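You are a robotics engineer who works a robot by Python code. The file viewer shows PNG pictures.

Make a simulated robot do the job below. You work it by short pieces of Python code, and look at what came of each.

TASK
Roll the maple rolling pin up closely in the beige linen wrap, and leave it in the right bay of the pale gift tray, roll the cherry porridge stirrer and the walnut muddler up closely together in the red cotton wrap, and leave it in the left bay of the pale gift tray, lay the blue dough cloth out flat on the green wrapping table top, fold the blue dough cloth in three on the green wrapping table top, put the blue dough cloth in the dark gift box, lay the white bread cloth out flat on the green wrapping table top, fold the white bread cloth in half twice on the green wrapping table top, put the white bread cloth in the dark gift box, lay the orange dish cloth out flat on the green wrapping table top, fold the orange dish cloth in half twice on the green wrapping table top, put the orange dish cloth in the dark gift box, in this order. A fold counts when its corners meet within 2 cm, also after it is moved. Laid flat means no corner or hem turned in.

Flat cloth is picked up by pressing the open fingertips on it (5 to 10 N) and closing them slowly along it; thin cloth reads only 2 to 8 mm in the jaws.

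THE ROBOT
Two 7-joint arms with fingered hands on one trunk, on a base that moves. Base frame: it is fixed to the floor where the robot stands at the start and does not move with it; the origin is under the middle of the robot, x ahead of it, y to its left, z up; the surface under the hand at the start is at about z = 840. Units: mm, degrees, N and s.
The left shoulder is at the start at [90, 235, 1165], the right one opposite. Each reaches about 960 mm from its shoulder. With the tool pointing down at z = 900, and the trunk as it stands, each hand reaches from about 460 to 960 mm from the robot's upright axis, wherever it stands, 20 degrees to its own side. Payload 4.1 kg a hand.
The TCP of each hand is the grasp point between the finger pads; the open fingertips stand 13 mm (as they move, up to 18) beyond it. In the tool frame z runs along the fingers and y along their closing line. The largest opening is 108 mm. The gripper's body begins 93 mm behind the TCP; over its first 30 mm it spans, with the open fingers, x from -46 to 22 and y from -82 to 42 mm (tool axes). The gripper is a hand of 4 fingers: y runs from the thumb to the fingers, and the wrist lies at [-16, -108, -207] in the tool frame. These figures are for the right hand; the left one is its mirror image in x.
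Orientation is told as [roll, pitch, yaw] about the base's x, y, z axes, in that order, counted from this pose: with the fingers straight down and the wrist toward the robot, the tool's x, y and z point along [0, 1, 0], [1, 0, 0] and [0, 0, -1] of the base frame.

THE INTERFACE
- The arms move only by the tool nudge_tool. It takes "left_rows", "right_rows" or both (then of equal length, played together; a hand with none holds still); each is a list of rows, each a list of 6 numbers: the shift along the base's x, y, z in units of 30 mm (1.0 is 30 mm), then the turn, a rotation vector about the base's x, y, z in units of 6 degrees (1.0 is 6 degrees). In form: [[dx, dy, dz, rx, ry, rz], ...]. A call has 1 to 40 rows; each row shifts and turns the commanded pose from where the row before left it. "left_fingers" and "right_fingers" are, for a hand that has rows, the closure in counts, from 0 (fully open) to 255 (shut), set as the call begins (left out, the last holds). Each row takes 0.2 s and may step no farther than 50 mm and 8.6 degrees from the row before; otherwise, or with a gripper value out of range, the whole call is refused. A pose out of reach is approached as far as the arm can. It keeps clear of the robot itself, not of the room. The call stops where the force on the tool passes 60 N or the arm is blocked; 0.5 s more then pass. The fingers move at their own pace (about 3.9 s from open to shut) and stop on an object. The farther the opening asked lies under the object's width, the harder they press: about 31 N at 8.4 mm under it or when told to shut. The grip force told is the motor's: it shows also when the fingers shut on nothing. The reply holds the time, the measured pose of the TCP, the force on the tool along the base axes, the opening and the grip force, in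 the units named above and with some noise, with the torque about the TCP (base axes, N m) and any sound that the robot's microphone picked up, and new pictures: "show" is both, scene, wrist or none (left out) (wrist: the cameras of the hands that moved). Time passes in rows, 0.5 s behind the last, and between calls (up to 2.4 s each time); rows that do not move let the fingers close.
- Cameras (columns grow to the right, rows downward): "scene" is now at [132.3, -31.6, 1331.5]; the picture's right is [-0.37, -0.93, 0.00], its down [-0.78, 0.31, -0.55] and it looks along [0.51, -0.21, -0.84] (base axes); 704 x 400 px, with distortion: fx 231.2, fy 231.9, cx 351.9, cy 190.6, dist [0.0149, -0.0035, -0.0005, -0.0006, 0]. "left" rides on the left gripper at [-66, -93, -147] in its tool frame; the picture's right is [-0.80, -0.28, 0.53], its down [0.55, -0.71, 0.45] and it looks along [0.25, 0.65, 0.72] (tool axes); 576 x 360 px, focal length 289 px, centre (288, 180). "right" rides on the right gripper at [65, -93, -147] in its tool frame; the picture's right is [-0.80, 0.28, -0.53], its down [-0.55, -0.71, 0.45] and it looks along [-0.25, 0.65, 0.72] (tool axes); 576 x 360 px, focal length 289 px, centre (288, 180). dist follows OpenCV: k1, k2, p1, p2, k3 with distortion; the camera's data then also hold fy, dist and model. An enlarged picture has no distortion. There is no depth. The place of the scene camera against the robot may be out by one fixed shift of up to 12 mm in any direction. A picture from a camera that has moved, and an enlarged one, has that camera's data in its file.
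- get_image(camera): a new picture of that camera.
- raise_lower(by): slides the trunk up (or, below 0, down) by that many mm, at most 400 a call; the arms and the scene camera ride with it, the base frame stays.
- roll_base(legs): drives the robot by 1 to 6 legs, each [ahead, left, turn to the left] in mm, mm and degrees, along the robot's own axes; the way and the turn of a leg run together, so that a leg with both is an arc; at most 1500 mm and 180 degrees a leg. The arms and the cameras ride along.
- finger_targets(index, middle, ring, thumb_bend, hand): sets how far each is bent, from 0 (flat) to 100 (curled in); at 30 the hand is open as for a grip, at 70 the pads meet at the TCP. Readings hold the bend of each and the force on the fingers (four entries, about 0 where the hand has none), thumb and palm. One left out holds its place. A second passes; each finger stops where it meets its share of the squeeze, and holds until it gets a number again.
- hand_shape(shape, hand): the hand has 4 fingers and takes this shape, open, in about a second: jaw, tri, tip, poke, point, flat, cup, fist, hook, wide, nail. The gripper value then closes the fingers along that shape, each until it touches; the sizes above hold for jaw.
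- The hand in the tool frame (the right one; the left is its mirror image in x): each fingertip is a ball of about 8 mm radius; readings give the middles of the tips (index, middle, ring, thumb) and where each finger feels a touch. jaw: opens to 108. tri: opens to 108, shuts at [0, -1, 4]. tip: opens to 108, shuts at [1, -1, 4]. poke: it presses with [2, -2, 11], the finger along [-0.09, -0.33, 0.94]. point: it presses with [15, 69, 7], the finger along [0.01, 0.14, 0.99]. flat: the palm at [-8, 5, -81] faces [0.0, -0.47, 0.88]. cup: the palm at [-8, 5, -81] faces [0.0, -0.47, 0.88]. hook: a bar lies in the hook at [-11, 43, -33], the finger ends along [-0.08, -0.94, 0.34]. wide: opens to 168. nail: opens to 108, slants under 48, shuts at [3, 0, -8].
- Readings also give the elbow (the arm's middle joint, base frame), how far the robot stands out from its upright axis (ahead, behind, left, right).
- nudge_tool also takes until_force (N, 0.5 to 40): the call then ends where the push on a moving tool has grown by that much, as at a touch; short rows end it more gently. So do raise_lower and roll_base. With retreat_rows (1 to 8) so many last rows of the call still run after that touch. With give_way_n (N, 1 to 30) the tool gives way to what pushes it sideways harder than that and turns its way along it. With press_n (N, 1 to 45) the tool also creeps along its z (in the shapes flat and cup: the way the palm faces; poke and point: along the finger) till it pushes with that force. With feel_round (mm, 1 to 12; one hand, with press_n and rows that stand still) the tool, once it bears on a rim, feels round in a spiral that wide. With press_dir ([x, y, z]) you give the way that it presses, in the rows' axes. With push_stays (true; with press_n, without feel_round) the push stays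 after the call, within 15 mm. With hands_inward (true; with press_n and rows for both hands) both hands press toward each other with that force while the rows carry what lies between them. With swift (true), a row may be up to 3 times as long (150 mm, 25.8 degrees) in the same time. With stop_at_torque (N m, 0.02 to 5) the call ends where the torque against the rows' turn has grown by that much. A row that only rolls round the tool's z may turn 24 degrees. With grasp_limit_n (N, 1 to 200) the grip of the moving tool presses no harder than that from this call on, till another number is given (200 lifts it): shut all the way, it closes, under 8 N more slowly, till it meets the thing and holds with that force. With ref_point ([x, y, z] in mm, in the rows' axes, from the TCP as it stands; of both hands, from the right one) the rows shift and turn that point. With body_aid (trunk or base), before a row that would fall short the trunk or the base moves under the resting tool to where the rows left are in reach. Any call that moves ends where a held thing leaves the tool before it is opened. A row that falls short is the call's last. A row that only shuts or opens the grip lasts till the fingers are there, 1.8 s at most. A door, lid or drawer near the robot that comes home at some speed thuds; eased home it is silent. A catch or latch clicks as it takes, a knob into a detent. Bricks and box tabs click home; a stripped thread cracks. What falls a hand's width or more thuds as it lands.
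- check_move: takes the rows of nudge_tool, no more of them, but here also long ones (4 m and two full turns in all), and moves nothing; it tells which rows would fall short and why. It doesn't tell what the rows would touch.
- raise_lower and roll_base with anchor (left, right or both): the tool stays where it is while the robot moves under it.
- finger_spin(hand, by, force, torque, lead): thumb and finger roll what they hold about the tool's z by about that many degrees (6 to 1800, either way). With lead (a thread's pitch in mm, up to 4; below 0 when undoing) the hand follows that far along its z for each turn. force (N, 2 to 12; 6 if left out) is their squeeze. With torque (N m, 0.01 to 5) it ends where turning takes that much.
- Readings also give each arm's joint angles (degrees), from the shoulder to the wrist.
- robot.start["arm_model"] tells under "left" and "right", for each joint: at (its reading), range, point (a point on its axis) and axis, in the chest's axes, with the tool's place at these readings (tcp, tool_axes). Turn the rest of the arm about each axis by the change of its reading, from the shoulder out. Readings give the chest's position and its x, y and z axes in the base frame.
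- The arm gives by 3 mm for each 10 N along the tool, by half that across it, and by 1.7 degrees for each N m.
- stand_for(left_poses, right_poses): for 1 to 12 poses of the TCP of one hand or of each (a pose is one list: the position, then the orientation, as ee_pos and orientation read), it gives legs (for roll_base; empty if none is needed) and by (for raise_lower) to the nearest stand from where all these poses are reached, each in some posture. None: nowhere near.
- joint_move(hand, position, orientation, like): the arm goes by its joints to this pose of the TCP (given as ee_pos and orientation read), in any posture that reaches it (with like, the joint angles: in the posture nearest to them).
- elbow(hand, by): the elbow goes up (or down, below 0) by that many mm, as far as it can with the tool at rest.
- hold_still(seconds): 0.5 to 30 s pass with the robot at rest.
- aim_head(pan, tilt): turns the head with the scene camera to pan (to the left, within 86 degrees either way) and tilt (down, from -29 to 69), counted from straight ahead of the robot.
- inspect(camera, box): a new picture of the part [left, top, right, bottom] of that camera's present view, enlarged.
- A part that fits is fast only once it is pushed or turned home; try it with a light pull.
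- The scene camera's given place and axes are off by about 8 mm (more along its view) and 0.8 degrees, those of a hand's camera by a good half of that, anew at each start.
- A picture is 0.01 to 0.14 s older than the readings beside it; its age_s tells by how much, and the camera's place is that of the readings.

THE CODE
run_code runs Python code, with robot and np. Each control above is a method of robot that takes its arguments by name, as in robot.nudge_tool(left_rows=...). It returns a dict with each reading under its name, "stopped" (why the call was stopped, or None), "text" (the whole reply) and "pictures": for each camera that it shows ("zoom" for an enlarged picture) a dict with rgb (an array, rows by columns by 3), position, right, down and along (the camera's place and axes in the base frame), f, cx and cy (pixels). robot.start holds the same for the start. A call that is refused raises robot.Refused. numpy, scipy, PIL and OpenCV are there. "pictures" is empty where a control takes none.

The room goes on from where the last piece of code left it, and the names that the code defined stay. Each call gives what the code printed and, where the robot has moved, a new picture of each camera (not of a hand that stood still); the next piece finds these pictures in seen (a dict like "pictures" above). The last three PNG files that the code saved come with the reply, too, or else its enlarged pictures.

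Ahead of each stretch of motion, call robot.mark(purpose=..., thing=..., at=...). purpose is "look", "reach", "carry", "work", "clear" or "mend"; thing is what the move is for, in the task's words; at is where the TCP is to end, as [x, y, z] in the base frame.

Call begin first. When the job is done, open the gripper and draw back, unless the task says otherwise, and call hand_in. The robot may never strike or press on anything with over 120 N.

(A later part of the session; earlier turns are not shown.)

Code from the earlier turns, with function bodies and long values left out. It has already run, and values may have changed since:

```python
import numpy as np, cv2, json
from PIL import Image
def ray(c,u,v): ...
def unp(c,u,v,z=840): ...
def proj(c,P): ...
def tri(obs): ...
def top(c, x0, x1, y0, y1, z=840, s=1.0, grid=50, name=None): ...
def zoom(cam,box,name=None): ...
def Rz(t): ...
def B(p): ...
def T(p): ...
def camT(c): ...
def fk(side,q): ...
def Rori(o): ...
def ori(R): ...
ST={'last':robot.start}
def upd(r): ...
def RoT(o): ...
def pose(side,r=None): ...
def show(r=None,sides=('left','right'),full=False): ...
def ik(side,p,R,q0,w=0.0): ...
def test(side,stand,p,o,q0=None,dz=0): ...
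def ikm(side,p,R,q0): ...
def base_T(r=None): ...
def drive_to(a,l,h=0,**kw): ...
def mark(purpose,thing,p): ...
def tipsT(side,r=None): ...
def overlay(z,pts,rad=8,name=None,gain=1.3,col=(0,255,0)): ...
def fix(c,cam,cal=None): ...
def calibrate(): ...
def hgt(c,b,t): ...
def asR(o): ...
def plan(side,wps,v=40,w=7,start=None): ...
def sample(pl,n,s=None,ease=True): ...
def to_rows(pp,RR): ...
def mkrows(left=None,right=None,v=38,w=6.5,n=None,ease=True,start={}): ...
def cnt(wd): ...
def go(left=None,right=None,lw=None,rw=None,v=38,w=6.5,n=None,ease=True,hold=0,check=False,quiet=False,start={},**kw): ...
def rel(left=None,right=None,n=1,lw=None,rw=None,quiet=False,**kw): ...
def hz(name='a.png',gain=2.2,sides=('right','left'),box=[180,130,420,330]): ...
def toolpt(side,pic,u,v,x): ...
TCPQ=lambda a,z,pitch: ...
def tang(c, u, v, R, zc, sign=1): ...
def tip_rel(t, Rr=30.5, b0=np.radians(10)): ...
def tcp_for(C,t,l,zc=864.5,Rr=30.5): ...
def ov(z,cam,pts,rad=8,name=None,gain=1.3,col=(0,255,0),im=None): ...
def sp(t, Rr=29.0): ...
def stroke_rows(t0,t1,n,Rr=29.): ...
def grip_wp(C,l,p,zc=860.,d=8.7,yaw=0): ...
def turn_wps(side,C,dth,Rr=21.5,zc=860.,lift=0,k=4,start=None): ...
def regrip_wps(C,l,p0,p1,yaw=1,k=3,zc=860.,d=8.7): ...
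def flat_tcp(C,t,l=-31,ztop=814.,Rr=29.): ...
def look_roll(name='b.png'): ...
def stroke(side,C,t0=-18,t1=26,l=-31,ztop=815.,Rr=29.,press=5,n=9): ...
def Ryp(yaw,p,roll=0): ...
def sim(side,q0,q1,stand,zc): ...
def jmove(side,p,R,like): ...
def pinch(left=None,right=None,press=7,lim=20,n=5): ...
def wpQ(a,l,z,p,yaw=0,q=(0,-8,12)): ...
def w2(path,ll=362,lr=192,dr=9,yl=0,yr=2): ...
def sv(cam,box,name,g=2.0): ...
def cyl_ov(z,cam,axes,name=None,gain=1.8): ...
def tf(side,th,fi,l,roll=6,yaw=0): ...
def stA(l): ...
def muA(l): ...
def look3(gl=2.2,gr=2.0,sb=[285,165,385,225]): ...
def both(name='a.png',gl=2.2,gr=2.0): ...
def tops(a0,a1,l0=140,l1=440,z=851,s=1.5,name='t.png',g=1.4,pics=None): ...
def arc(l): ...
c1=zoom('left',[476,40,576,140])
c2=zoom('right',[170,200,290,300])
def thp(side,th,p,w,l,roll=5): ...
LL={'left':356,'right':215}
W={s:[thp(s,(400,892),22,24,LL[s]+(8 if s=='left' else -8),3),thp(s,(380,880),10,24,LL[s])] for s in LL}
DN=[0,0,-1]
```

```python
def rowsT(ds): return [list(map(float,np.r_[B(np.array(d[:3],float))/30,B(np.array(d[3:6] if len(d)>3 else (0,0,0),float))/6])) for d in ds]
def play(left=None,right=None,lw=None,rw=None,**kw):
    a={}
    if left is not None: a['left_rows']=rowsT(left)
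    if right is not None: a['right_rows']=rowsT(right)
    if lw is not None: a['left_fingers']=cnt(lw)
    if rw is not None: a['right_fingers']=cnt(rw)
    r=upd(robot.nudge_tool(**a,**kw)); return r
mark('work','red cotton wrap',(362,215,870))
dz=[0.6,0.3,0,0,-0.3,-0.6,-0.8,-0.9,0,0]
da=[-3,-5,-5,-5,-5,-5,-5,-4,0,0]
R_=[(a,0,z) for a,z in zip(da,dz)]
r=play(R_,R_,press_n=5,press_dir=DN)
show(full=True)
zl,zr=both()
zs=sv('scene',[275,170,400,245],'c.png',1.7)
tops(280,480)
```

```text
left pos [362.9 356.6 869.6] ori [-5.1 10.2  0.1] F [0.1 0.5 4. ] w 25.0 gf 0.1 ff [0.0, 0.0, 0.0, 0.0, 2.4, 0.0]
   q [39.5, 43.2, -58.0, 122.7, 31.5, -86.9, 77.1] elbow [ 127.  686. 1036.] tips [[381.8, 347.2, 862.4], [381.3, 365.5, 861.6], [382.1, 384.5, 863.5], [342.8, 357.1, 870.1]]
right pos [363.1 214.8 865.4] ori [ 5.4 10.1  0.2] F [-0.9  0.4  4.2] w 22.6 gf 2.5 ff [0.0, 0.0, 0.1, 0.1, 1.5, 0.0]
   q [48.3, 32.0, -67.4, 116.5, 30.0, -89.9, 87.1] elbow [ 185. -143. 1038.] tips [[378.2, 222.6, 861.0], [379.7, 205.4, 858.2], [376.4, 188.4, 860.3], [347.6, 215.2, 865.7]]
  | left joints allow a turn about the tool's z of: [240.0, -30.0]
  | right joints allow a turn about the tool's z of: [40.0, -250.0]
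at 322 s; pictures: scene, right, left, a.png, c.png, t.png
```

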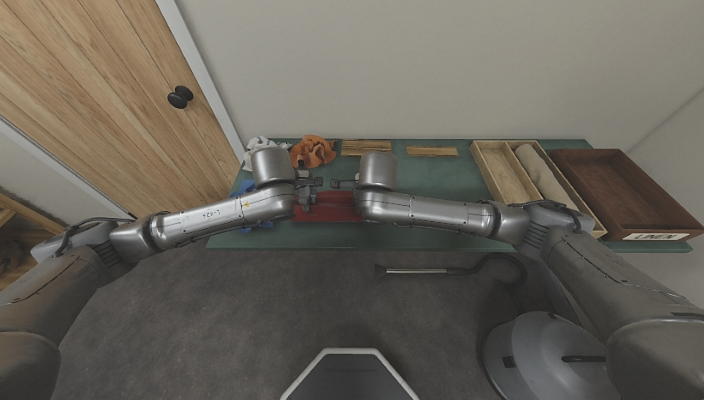

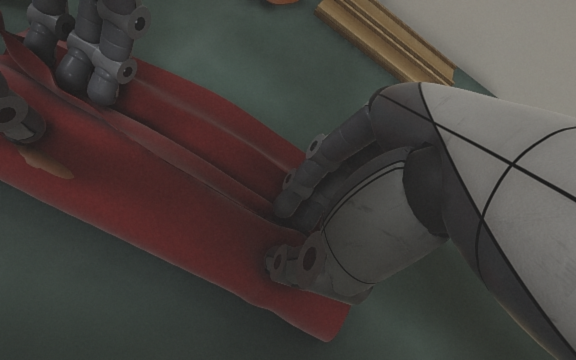

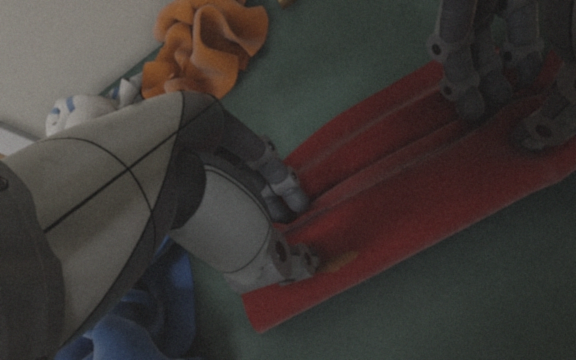

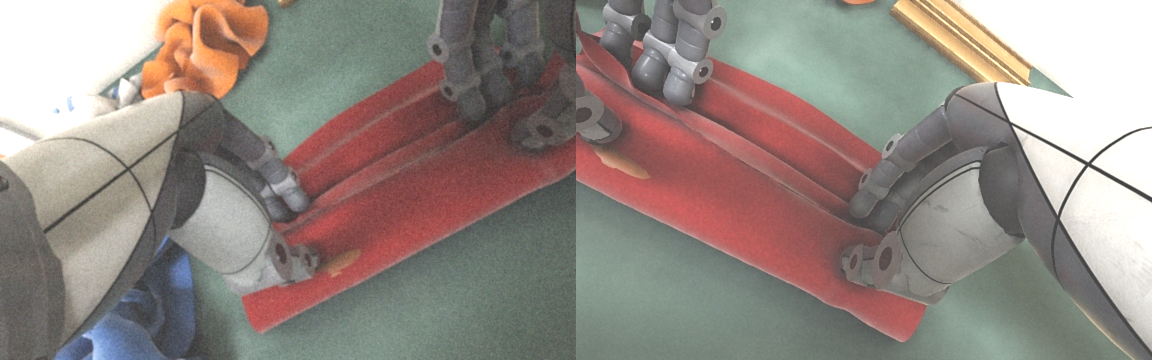

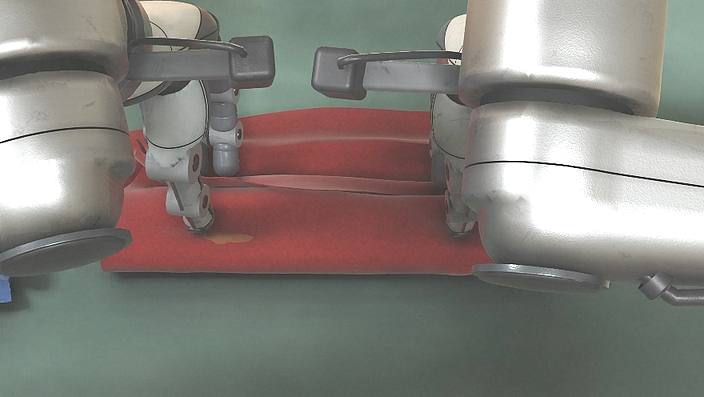

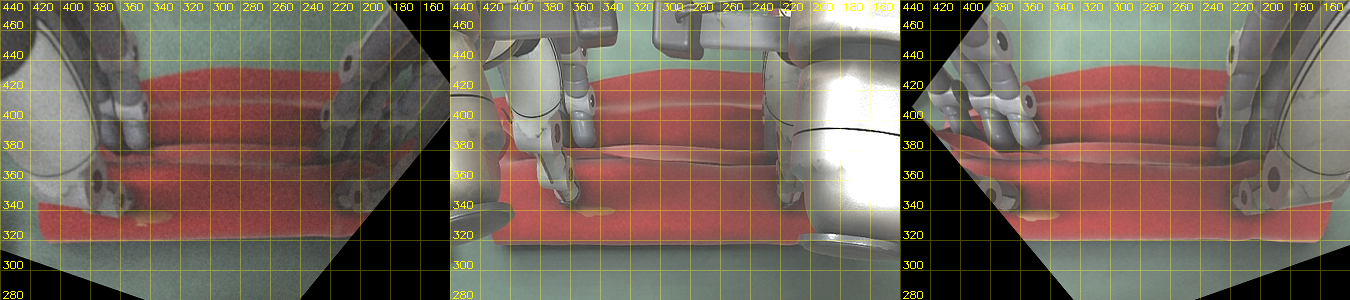

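```python
def tfw(side,th,fi,l=None,roll=5): return tf(side,th,fi,LL[side] if l is None else l,roll)
thL=(342.8,870.2); thR=(344.5,866.3)
(a1,wl),(a2,_)=tfw('left',thL,(399,862)),tfw('left',thL,(397,851.5))
(b1,wr),(b2,_)=tfw('right',thR,(399,861)),tfw('right',thR,(397,851.5))
print(wl,wr,ori(a2[1]),ori(b2[1]))
mark('work','red cotton wrap',b2[0])
r=go(left=[a1,a2],right=[b1,b2],lw=wl,rw=wr,n=6,ease=False)
show(full=True)
zl,zr=both()
zs=sv('scene',[275,170,400,245],'c.png',1.7)
```

```text
40.29507020860173 38.25709999625619 [-5.00000000e+00  1.75367533e+01 -3.97569335e-16] [ 5.00000000e+00  1.41681821e+01 -3.97569335e-16]
left pos [372.4 356.6 864. ] ori [-5.1 17.4 -0.3] F [-0.6 -1.   2.4] w 29.1 gf 2.3 ff [0.0, 0.0, 0.0, 0.0, 0.7, 0.1]
right pos [371.8 214.3 861. ] ori [ 4.8 14.1  0.1] F [-0.4  0.3 -0.3] w 37.2 gf 0.1 ff [0.0, 0.1, 0.1, 0.1, 0.0, 0.0]
  | left joints allow a turn about the tool's z of: [230.0, -30.0]
  | right joints allow a turn about the tool's z of: [30.0, -240.0]
left pos [372.4 356.6 864. ] ori [-5.1 17.4 -0.3] F [-0.6 -1.   2.4] w 29.1 gf 2.3 ff [0.0, 0.0, 0.0, 0.0, 0.7, 0.1]
   q [42.3, 41.9, -56.2, 117.4, 41.3, -87.8, 73.7] elbow [ 143.  676. 1045.] tips [[390.7, 348.5, 854.9], [390.7, 365.2, 854.2], [388.5, 384.6, 856.6], [353.2, 357.8, 868.0]]
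right pos [371.8 214.3 861. ] ori [ 4.8 14.1  0.1] F [-0.4  0.3 -0.3] w 37.2 gf 0.1 ff [0.0, 0.1, 0.1, 0.1, 0.0, 0.0]
   q [49.4, 31.1, -65.7, 113.0, 35.3, -89.9, 84.6] elbow [ 191. -135. 1042.] tips [[395.5, 222.4, 851.5], [396.2, 204.8, 849.8], [397.5, 186.7, 852.0], [344.4, 212.5, 864.9]]
  | left joints allow a turn about the tool's z of: [230.0, -30.0]
  | right joints allow a turn about the tool's z of: [30.0, -240.0]
at 324 s; pictures: scene, right, left, a.png, c.png
```

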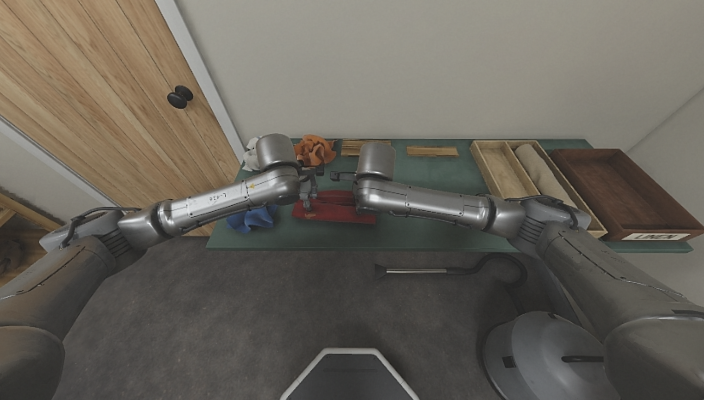

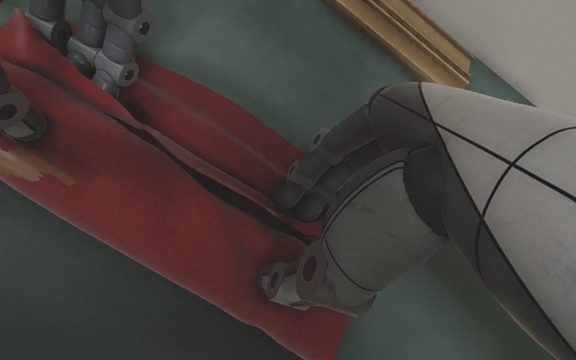

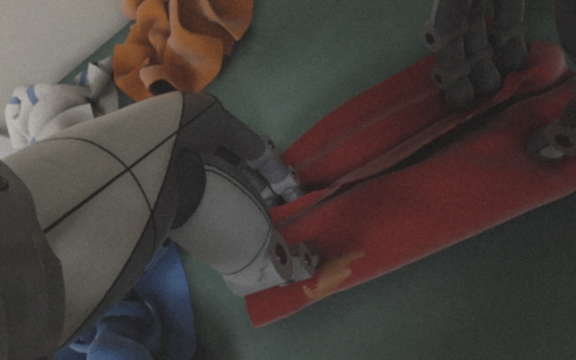

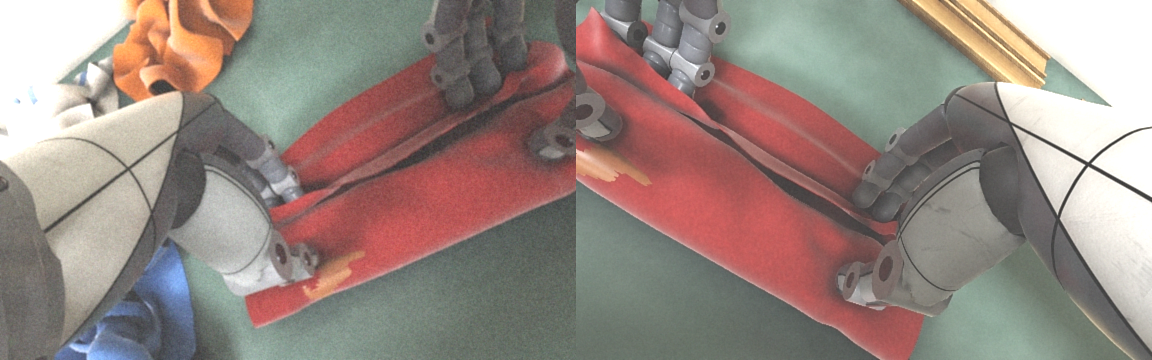

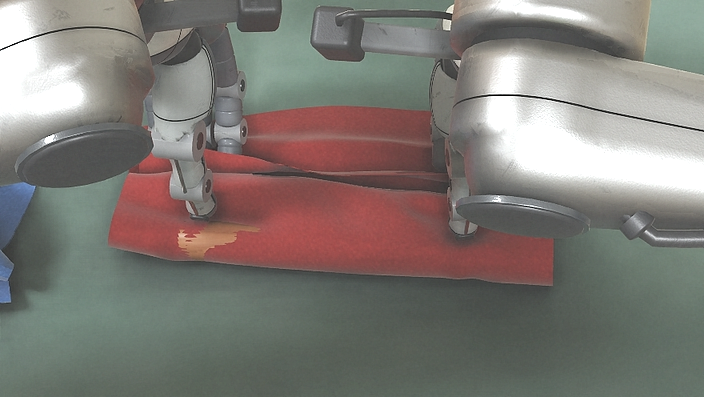

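```python
tops(290,450,s=1.6)
a=sv('left',[260,40,576,238],'a.png',2.7); b=sv('right',[0,0,340,290],'b.png',2.4)
print(ST['last']['text'])
```

```text
clock: 323.5
left_ee_pos: [472.6, 206.1, 864.0]
left_orientation: [-5.1, 17.4, -20.5]
left_ft_force: [-0.9, -0.7, 2.4]
left_torque: [-0.08, -0.33, 0.24]
left_grip_width: 29.1
left_grip_force: 2.3
left_shape: jaw
left_bend: [62.0, 61.0, 63.0, 59.0]
left_finger forces: [0.0, 0.0, 0.0, 0.0, 0.7, 0.1]
left_fingertips: [[-7.7, 20.3, 3.9], [9.0, 20.4, 3.1], [28.2, 17.5, -0.2], [1.3, -19.5, 1.8]]
left_touch: [-, -, -, [-0.4, -21.8, 11.4]]
left_joint angles: [42.3, 41.9, -56.2, 117.4, 41.3, -87.8, 73.7]
left_elbow: [368.0, 585.0, 1045.0]
right_ee_pos: [422.9, 72.8, 861.0]
right_orientation: [4.8, 14.1, -20.1]
right_ft_force: [-0.3, 0.4, -0.3]
right_torque: [-0.12, -0.04, 0.07]
right_grip_width: 37.2
right_grip_force: 0.1
right_shape: jaw
right_bend: [56.0, 56.0, 56.0, 57.0]
right_finger forces: [0.0, 0.1, 0.1, 0.1, 0.0, 0.0]
right_fingertips: [[7.7, 25.4, 4.1], [-10.0, 26.4, 4.1], [-27.8, 27.1, 0.1], [-2.0, -27.5, 2.7]]
right_joint angles: [49.4, 31.1, -65.7, 113.0, 35.3, -89.9, 84.6]
right_elbow: [133.0, -193.0, 1042.0]
left joints allow a turn about the tool's z of: [230.0, -30.0]
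right joints allow a turn about the tool's z of: [30.0, -240.0]
trunk travel left (down, up): [-749.0, 191.0]
robot x, y, heading: [-103.8, 280.7, -20.0]
stands out: [640.0, 290.0, 520.0, 440.0]
chest position: [-96.9, 282.1, 1240.9]
chest axes: [[0.9403, -0.3402, -0.004], [0.3402, 0.9403, -0.0003], [0.0039, -0.001, 1.0]]
head pan, tilt: [0.0, 50.1]
at 324 s; pictures: t.png, a.png, b.png
```

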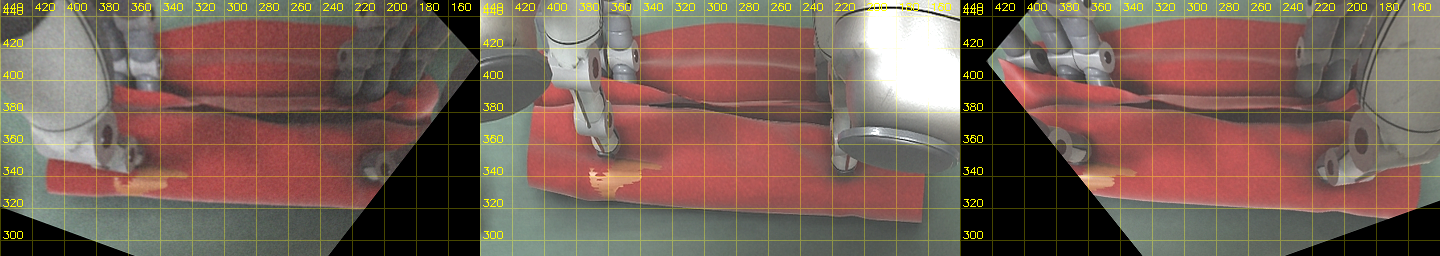

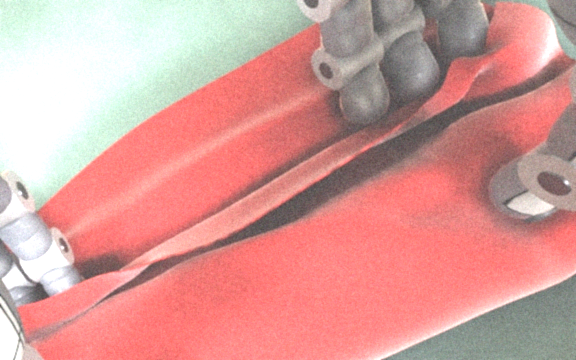

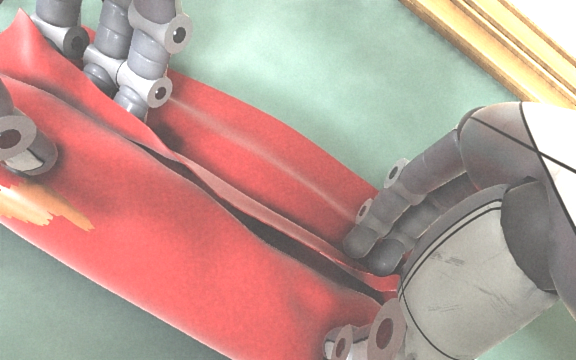

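```python
a1,wl=tfw('left',(353,868.5),(389,852.5))
b1,wr=tfw('right',(344.4,865.5),(379,851.5))
print(wl,wr,ori(a1[1]),ori(b1[1]))
mark('work','red cotton wrap',b1[0])
r=go(left=[a1],right=[b1],lw=wl,rw=wr,n=4,ease=False,grasp_limit_n=5)
show(full=True)
zl,zr=both()
zs=sv('scene',[275,170,400,245],'c.png',1.7)
```

```text
22.895431207184416 20.825058606785895 [-5.         21.78197792  0.        ] [ 5.00000000e+00  1.97281166e+01 -3.97569335e-16]
left pos [371.8 355.3 863.7] ori [-5.2 21.7  0.1] F [0.  0.4 3.8] w 21.6 gf 0.6 ff [0.0, 0.0, 0.0, 0.1, 0.4, 0.0]
right pos [363.7 214.9 861.7] ori [ 4.7 19.8 -0.3] F [1.8 0.1 3.8] w 18.2 gf 0.7 ff [0.0, 0.0, 0.1, 0.0, 1.1, 0.0]
  | left joints allow a turn about the tool's z of: [220.0, -30.0]
  | right joints allow a turn about the tool's z of: [30.0, -230.0]
left pos [371.8 355.3 863.7] ori [-5.2 21.7  0.1] F [0.  0.4 3.8] w 21.6 gf 0.6 ff [0.0, 0.0, 0.0, 0.1, 0.4, 0.0]
   q [43.6, 41.1, -55.3, 115.0, 46.5, -89.3, 72.8] elbow [ 151.  669. 1049.] tips [[388.5, 347.8, 853.9], [385.7, 364.5, 853.1], [382.8, 382.1, 856.4], [351.4, 356.9, 868.1]]
right pos [363.7 214.9 861.7] ori [ 4.7 19.8 -0.3] F [1.8 0.1 3.8] w 18.2 gf 0.7 ff [0.0, 0.0, 0.1, 0.0, 1.1, 0.0]
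   q [50.1, 30.5, -63.7, 111.6, 42.0, -91.8, 83.6] elbow [ 195. -131. 1045.] tips [[377.2, 222.9, 853.4], [376.5, 205.8, 851.6], [373.3, 187.5, 855.5], [346.6, 214.5, 864.9]]
  | left joints allow a turn about the tool's z of: [220.0, -30.0]
  | right joints allow a turn about the tool's z of: [30.0, -230.0]
at 326 s; pictures: scene, right, left, a.png, c.png
```

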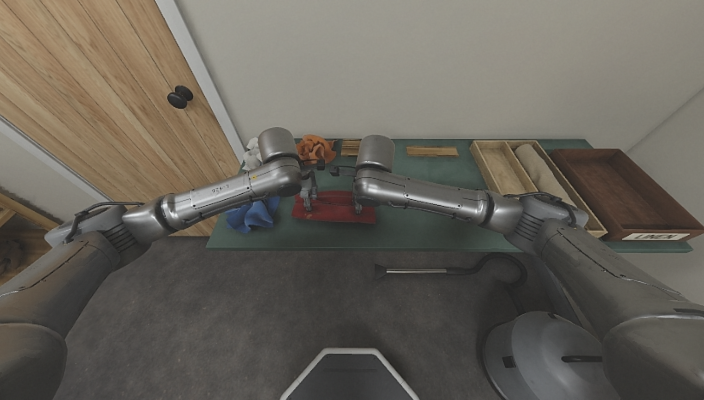

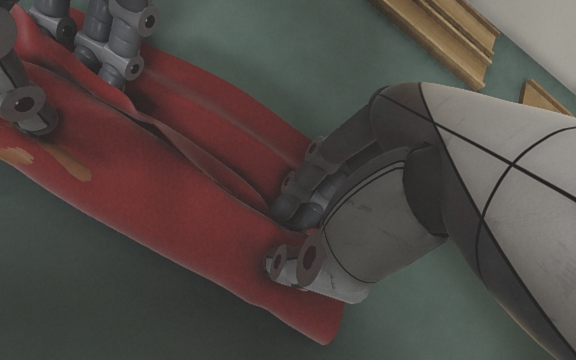

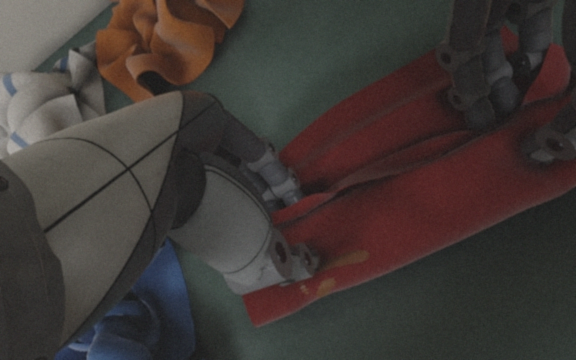

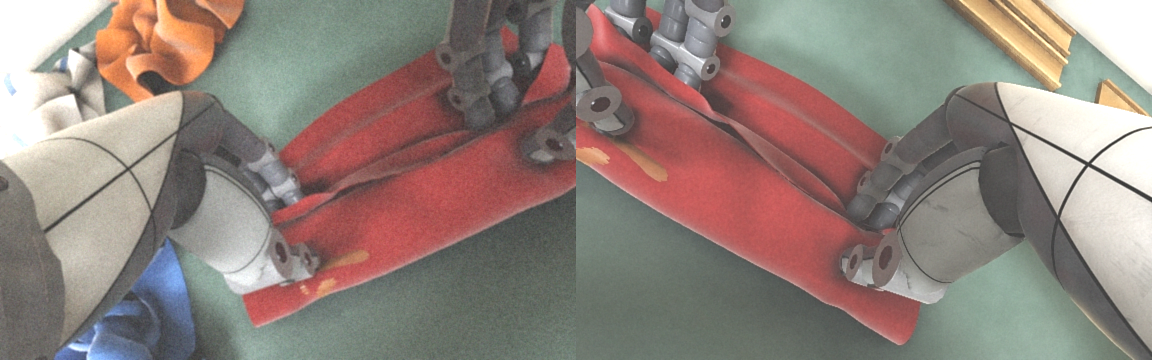

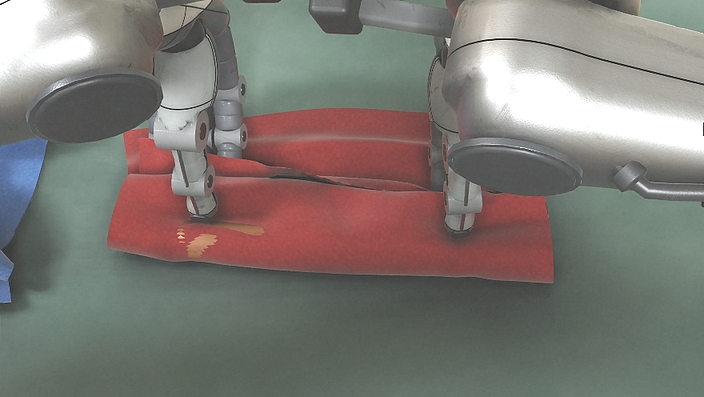

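```python
mark('work','red cotton wrap',(384,215,865))
a1,wl=tfw('left',(363,871.5),(395.5,853)); b1,wr=tfw('right',(358,868.5),(387,852.5))
print(wl,wr,ori(a1[1]),ori(b1[1]))
r=go(left=[a1],right=[b1],n=4,ease=False,quiet=True); show(full=True)
a2,wl=tfw('left',(375.5,872.5),(403,852.5)); b2,wr=tfw('right',(370,870),(394.5,852))
print(wl,wr,ori(a2[1]),ori(b2[1]))
r=go(left=[a2],right=[b2],lw=18.5,rw=16,n=4,ease=False,quiet=True); show(full=True)
zl,zr=both()
zs=sv('scene',[275,170,400,245],'c.png',1.7)
```

```text
20.896523902630307 16.62099032335839 [-5.00000000e+00  2.73529221e+01 -3.97569335e-16] [ 5.00000000e+00  2.62935137e+01 -3.97569335e-16]
left pos [382.  356.6 864.9] ori [-4.9 27.4  0.1] F [-1.3  0.1  0.6] w 21.1 gf 0.4 ff [0.1, 0.0, 0.0, 0.1, 0.0, 0.0]
   q [46.3, 39.7, -54.2, 109.5, 53.6, -90.9, 69.8] elbow [ 166.  658. 1058.] tips [[397.6, 349.1, 853.5], [394.1, 365.1, 853.0], [392.3, 383.4, 856.7], [363.0, 357.7, 871.7]]
right pos [374.2 215.3 863.4] ori [ 5.  26.3 -0.1] F [ 1.3 -1.2  0.7] w 17.7 gf 0.7 ff [0.0, 0.0, 0.0, 0.0, 0.3, 0.0]
   q [52.5, 29.6, -61.7, 106.1, 50.7, -91.5, 80.1] elbow [ 207. -121. 1057.] tips [[387.2, 223.1, 854.1], [385.7, 206.3, 851.9], [383.6, 188.5, 856.8], [357.2, 215.1, 867.6]]
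  | left joints allow a turn about the tool's z of: [150.0, -30.0]
  | right joints allow a turn about the tool's z of: [30.0, -150.0]
17.503676271838607 13.901480227120523 [-5.00000000e+00  3.35015292e+01  3.97569335e-16] [ 5.         33.47983103  0.        ]
left pos [391.  356.1 866. ] ori [-5.1 33.4  0. ] F [-1.6  0.9  3.4] w 16.4 gf 1.0 ff [0.1, 0.0, 0.0, 0.0, 0.3, 0.0]
   q [48.9, 37.9, -53.2, 103.0, 60.4, -92.7, 66.5] elbow [ 180.  644. 1066.] tips [[401.5, 346.9, 855.1], [399.4, 365.3, 854.8], [398.1, 382.6, 858.0], [375.4, 355.7, 872.9]]
right pos [385.  214.3 863.8] ori [ 5.4 33.3  0.1] F [0.5 1.7 0.4] w 14.6 gf 1.0 ff [0.1, 0.0, 0.0, 0.1, 0.4, 0.1]
   q [54.6, 28.0, -59.4, 98.8, 58.8, -92.1, 75.5] elbow [ 216. -108. 1066.] tips [[394.9, 223.0, 853.4], [393.8, 206.2, 852.9], [391.6, 187.6, 856.6], [371.3, 215.1, 869.4]]
  | left joints allow a turn about the tool's z of: [130.0, -30.0]
  | right joints allow a turn about the tool's z of: [30.0, -130.0]
at 329 s; pictures: scene, right, left, a.png, c.png
```

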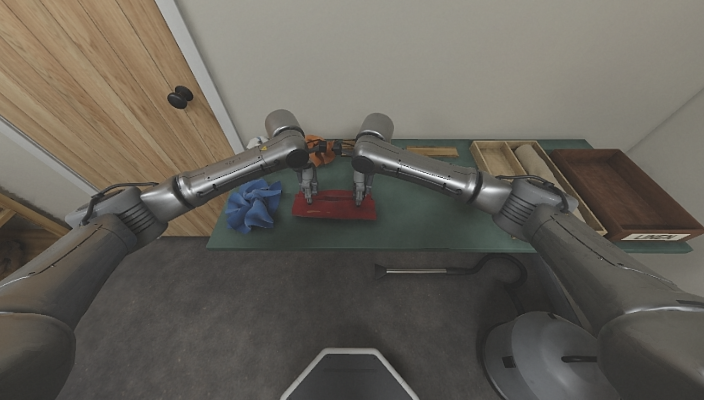

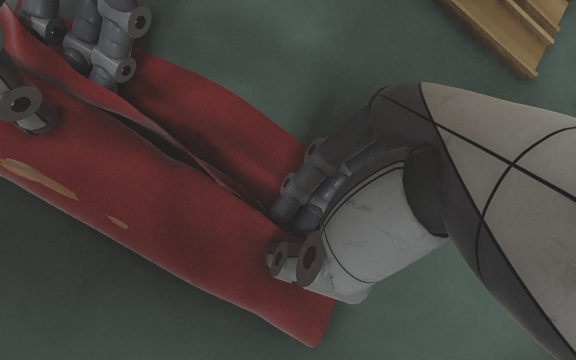

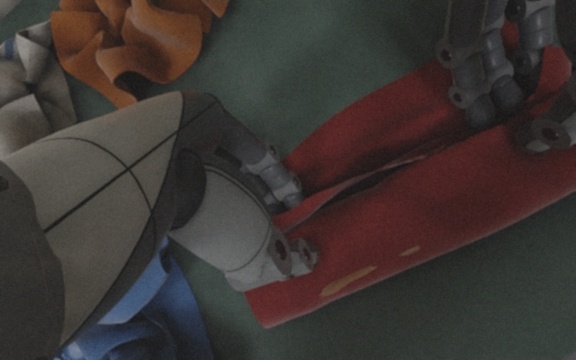

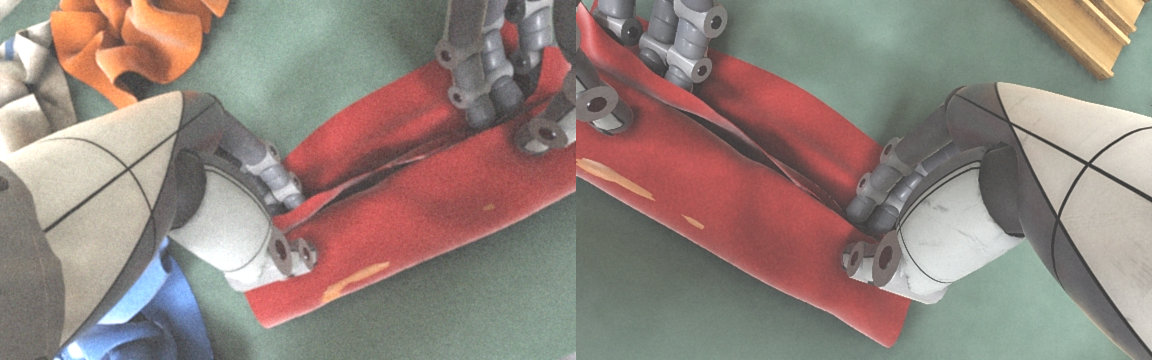

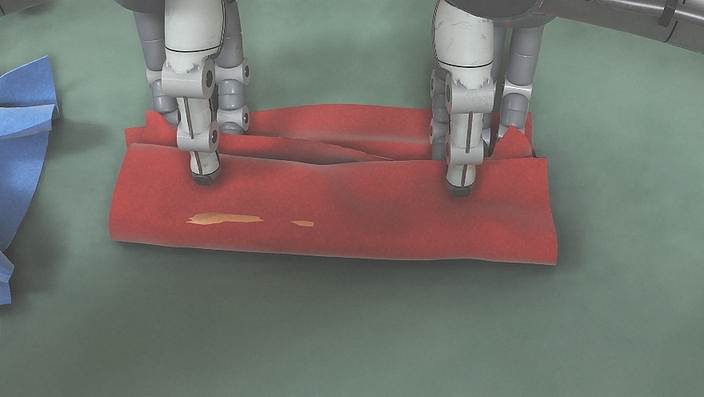

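```python
mark('work','red cotton wrap',(408,215,863))
RL=[(4,0,0,0,0.6,0)]*2+[(4,0,-0.5,0,0,0)]*2+[(4,0,-0.8,0,-0.6,0)]*2
RR=[(4.5,0,0,0,0.6,0)]*2+[(4.5,0,-0.5,0,0,0)]*2+[(4.5,0,-0.8,0,-0.6,0)]*2
r=play(RL,RR,press_n=3.5,press_dir=DN)
show(full=True)
zl,zr=both()
zs=sv('scene',[275,170,400,245],'c.png',1.7)
tops(310,470,s=1.6)
```

```text
left pos [415.7 356.6 865.1] ori [-5.  33.8 -0.4] F [-1.4 -2.1  5.6] w 16.1 gf 0.9 ff [0.0, 0.0, 0.0, 0.0, 0.0, 0.0]
   q [51.1, 36.2, -53.3, 96.8, 61.3, -91.7, 62.7] elbow [ 191.  630. 1072.] tips [[426.1, 347.6, 853.9], [424.1, 365.8, 853.8], [422.3, 383.5, 858.1], [397.9, 358.0, 873.0]]
right pos [411.9 214.1 862.8] ori [ 5.2 33.5  0. ] F [1.4 2.  4.8] w 13.5 gf 0.7 ff [0.1, 0.1, 0.0, 0.0, 5.2, 0.0]
   q [56.5, 26.4, -59.1, 92.3, 59.9, -90.7, 71.7] elbow [ 225.  -95. 1074.] tips [[421.8, 222.7, 852.4], [420.1, 205.5, 852.2], [418.1, 186.9, 855.6], [394.9, 213.7, 869.5]]
  | left joints allow a turn about the tool's z of: [110.0, -30.0]
  | right joints allow a turn about the tool's z of: [30.0, -110.0]
at 331 s; pictures: scene, right, left, a.png, c.png, t.png
```

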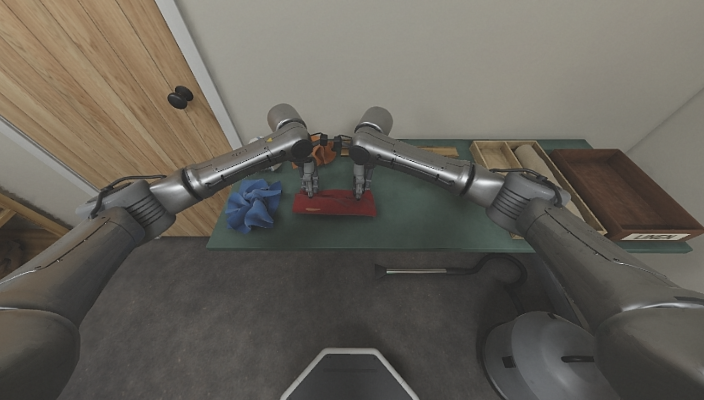

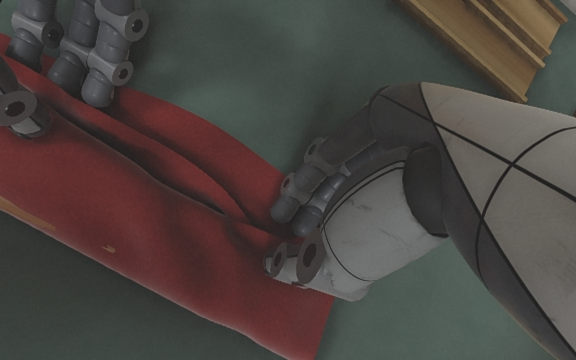

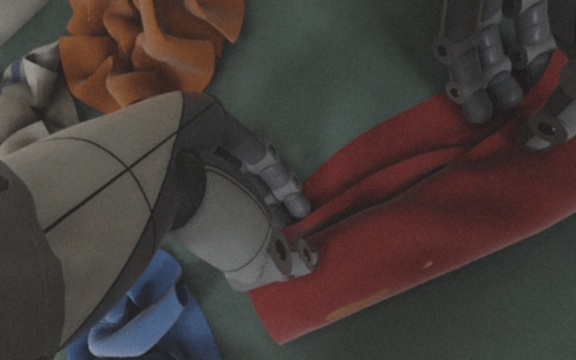

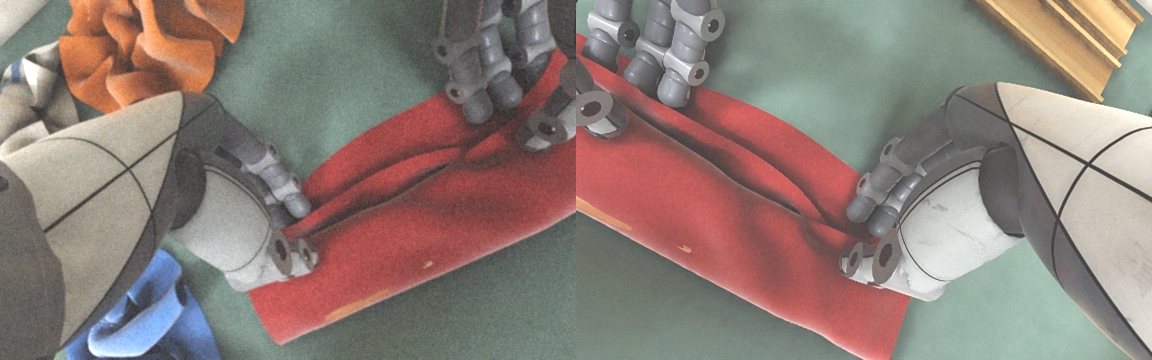

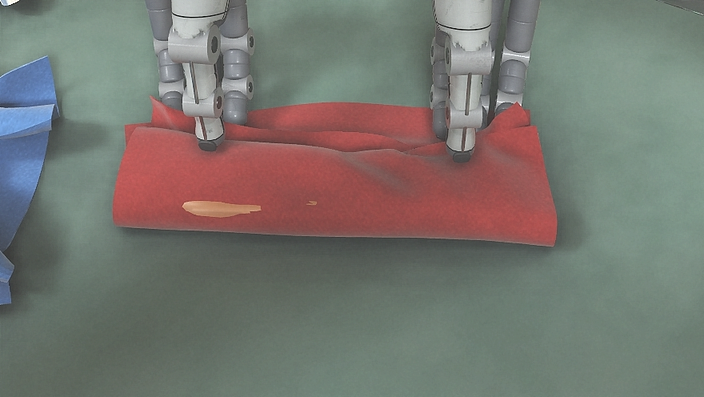

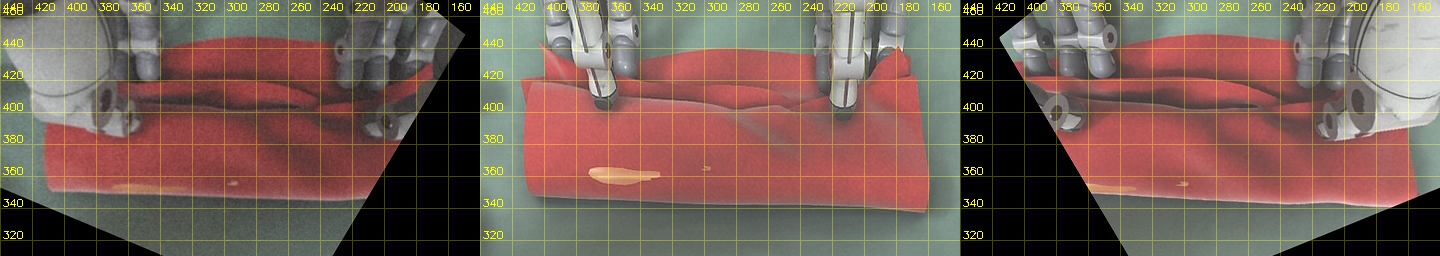

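```python
mark('mend','red cotton wrap',(398,215,862))
AL=[tfw('left',(394,873.2),(424,862))[0],tfw('left',(385,873.5),(415,861))[0],tfw('left',(385,873.3),(410,851.3))[0]]
AR=[tfw('right',(391,869.8),(419,860))[0],tfw('right',(381,870.2),(409,859))[0],tfw('right',(381,870),(404.5,850.8))[0]]
print([ori(x[1]).round() for x in AL+AR])
go(left=AL,right=AR,check=True)
r=go(left=AL,right=AR,v=8,w=4.5,ease=False,quiet=True); show(full=True)
zl,zr=both()
zs=sv('scene',[275,170,400,245],'c.png',1.7)
```

```text
[array([-5., 18., -0.]), array([-5., 20.,  0.]), array([-5., 39.,  0.]), array([ 5., 16.,  0.]), array([ 5., 19.,  0.]), array([ 5., 36.,  0.])]
check 7 every row is in reach
left fingertips at the last pose, as now bent (base frame): [[505.0, 185.0, 851.0], [508.0, 202.0, 851.0], [513.0, 220.0, 856.0], [483.0, 203.0, 873.0]]
right fingertips at the last pose, as now bent (base frame): [[456.0, 69.0, 851.0], [449.0, 54.0, 851.0], [441.0, 37.0, 855.0], [429.0, 70.0, 870.0]]
STOPPED: stopped in row 3 (right hand): the held thing left the tool; the commanded pose is now the measured one
left pos [413.2 356.5 870.2] ori [-4.8 22.6  0.1] F [-0.9 -0.8  2.3] w 15.9 gf 0.4 ff [0.0, 0.0, 0.1, 0.0, 0.0, 0.1]
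   q [47.4, 39.0, -54.3, 106.6, 49.8, -88.1, 68.0] elbow [ 171.  652. 1061.] tips [[425.6, 347.6, 861.2], [423.6, 365.8, 860.8], [420.8, 383.5, 864.7], [395.1, 356.9, 874.6]]
right pos [409.1 214.8 867.3] ori [ 5.1 21.9 -0.2] F [1.8 0.7 1.9] w 17.7 gf 0.0 ff [0.0, 0.1, 0.0, 0.0, 2.0, 0.1]
   q [53.7, 29.0, -61.7, 102.1, 47.3, -88.5, 77.8] elbow [ 212. -116. 1063.] tips [[422.8, 223.6, 858.2], [420.7, 205.9, 856.7], [422.7, 188.2, 858.9], [392.4, 215.2, 870.9]]
  | left joints allow a turn about the tool's z of: [140.0, -30.0]
  | right joints allow a turn about the tool's z of: [30.0, -140.0]
  | stopped in row 3 (right hand): the held thing left the tool; the commanded pose is now the measured one
at 332 s; pictures: scene, right, left, a.png, c.png
```

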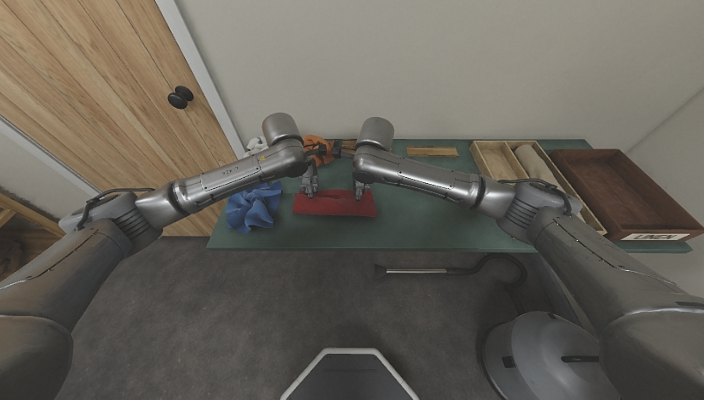

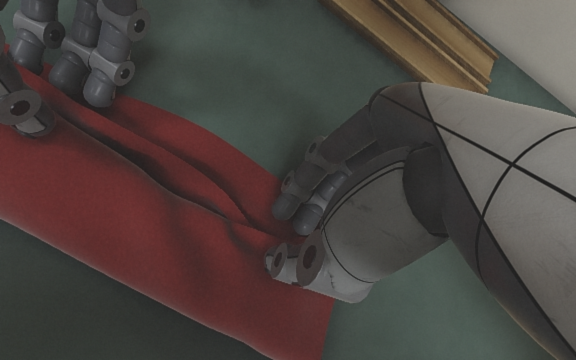

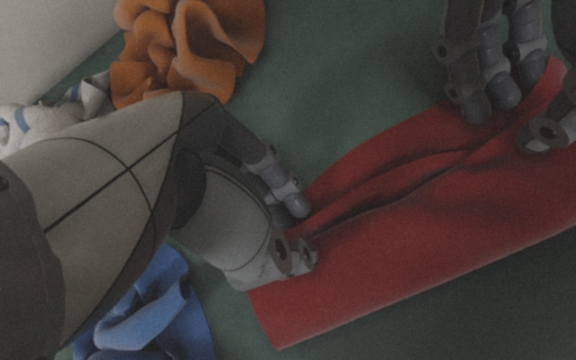

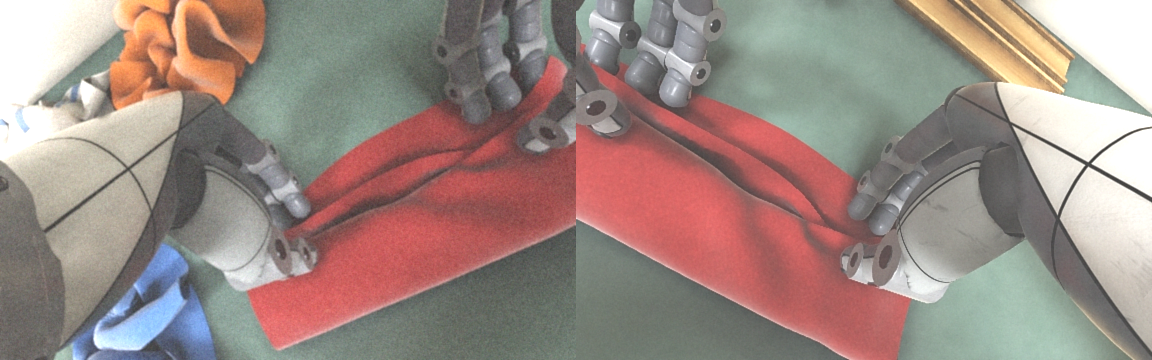

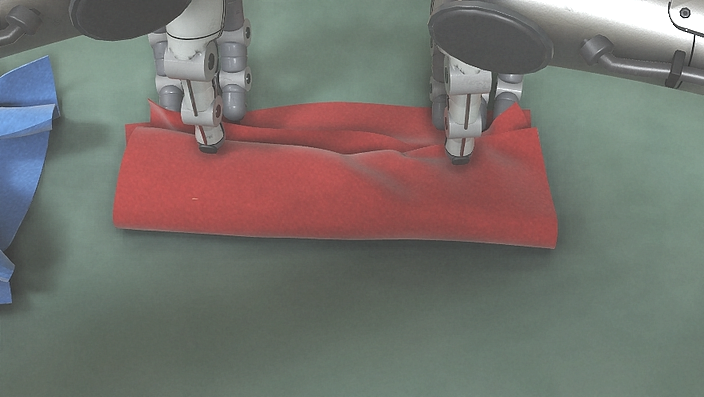

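```python
AL=[tfw('left',(385,873.5),(415,861))[0],tfw('left',(385,873.2),(410,851.3))[0]]
AR=[tfw('right',(381,870.2),(411,858))[0],tfw('right',(381,869.8),(406.5,850.8))[0]]
r=go(left=AL,right=AR,v=8,w=4.5,ease=False,quiet=True); show(full=True)
zl,zr=both()
zs=sv('scene',[275,170,400,245],'c.png',1.7)
```

```text
left pos [400.5 356.6 865.5] ori [-5.1 38.4  0. ] F [-0.3 -0.2  2.4] w 15.9 gf 0.5 ff [0.1, 0.0, 0.0, 0.1, 0.1, 0.0]
   q [51.0, 35.8, -52.4, 96.4, 65.1, -94.6, 63.2] elbow [ 192.  629. 1071.] tips [[410.0, 347.7, 853.5], [407.9, 365.8, 853.6], [406.3, 383.6, 858.0], [386.3, 356.7, 873.7]]
right pos [396.5 214.7 863.1] ori [ 4.9 34.1 -0. ] F [0.9 1.3 1.3] w 16.9 gf 0.0 ff [0.1, 0.0, 0.1, 0.0, 0.3, 0.0]
   q [55.4, 26.9, -58.8, 95.4, 59.6, -92.3, 73.4] elbow [ 220.  -99. 1068.] tips [[408.0, 223.6, 851.3], [405.7, 205.9, 850.3], [408.2, 188.2, 852.1], [381.0, 215.1, 870.1]]
  | left joints allow a turn about the tool's z of: [110.0, -20.0]
  | right joints allow a turn about the tool's z of: [30.0, -120.0]
at 334 s; pictures: scene, right, left, a.png, c.png
```

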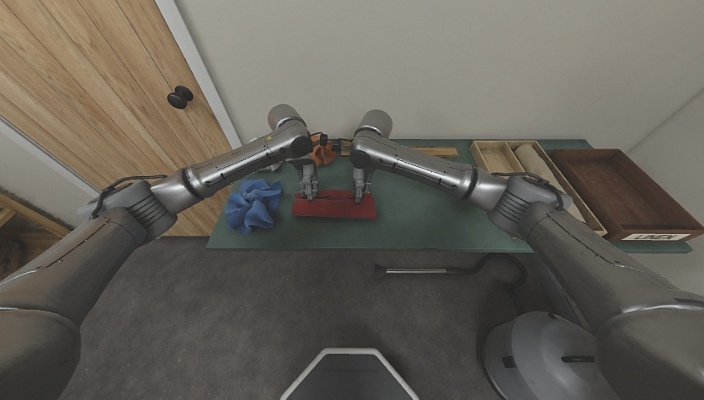

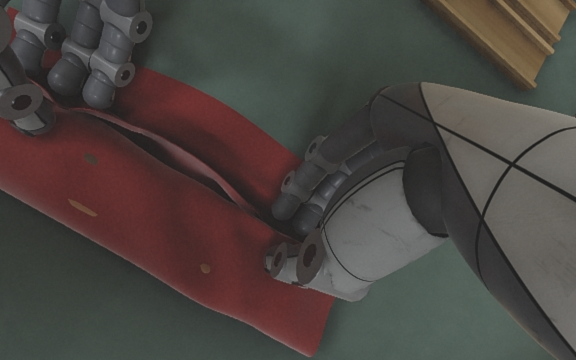

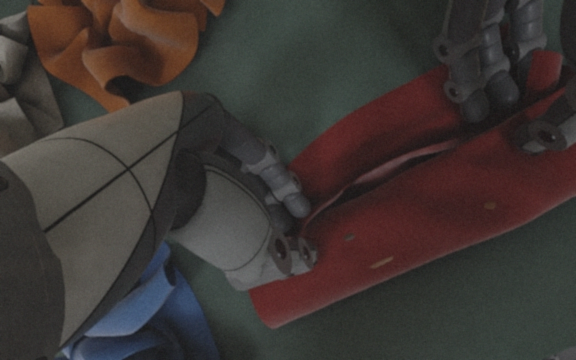

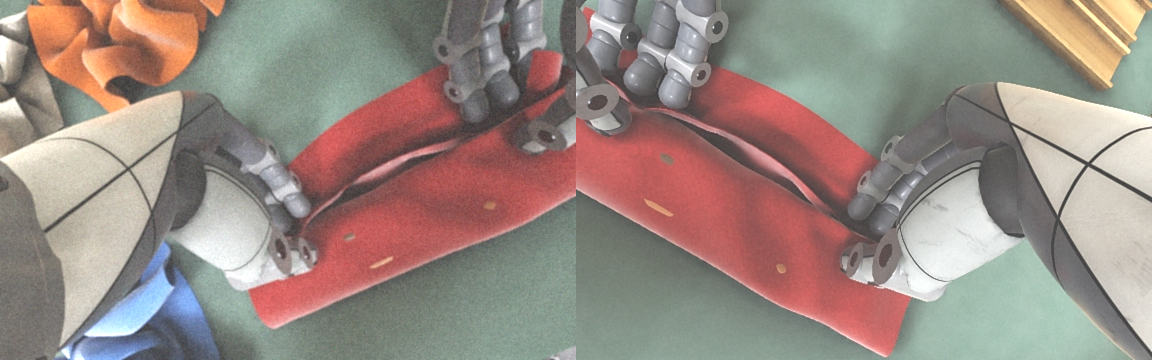

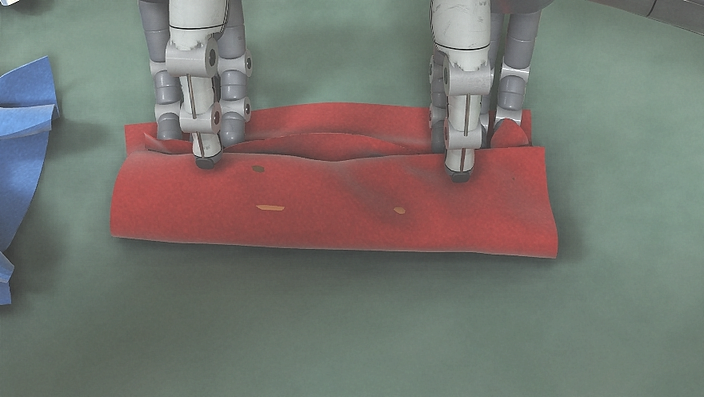

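```python
mark('mend','red cotton wrap',(374,215,870))
AL=[tfw('left',(385,873.2),(416,864))[0],tfw('left',(378,873.2),(410.4,872))[0],tfw('left',(368,872.5),(400.4,872))[0],tfw('left',(357,870),(389.4,871))[0]]
AR=[tfw('right',(380,869.8),(412,861))[0],tfw('right',(374,870),(407,870))[0],tfw('right',(364,869.3),(397,870))[0],tfw('right',(353,867),(386,869))[0]]
print([ori(x[1]).round() for x in AL+AR])
r=go(left=AL,right=AR,v=7,w=5.5,ease=False,quiet=True); show(full=True)
zl,zr=both()
zs=sv('scene',[275,170,400,245],'c.png',1.7)
```

```text
[array([-5., 14.,  0.]), array([-5., -1.,  0.]), array([-5., -2., -0.]), array([-5., -4., -0.]), array([ 5., 13.,  0.]), array([ 5., -3.,  0.]), array([ 5., -4.,  0.]), array([ 5., -6.,  0.])]
left pos [372.7 356.5 874.4] ori [-4.9 -4.1  0. ] F [-0.1 -0.7  2.2] w 15.9 gf 0.7 ff [0.0, 0.0, 0.0, 0.0, 0.0, 0.0]
   q [34.6, 43.2, -61.0, 124.8, 11.5, -82.5, 79.3] elbow [ 101.  692. 1016.] tips [[387.8, 347.6, 871.9], [386.2, 365.8, 870.7], [382.1, 383.5, 872.8], [356.7, 356.6, 870.8]]
right pos [369.5 214.5 871.8] ori [ 5.1 -6.1 -0.1] F [ 0.9 -1.   0.2] w 16.1 gf 0.0 ff [0.1, 0.0, 0.1, 0.1, 0.0, 0.1]
   q [44.7, 32.1, -73.1, 119.2, 7.8, -89.0, 90.6] elbow [ 166. -148. 1018.] tips [[385.8, 223.3, 870.2], [384.8, 205.6, 867.9], [385.4, 187.9, 870.8], [354.4, 214.5, 867.8]]
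  | left joints allow a turn about the tool's z of: [80.0, -30.0]
  | right joints allow a turn about the tool's z of: [40.0, -100.0]
at 337 s; pictures: scene, right, left, a.png, c.png
```

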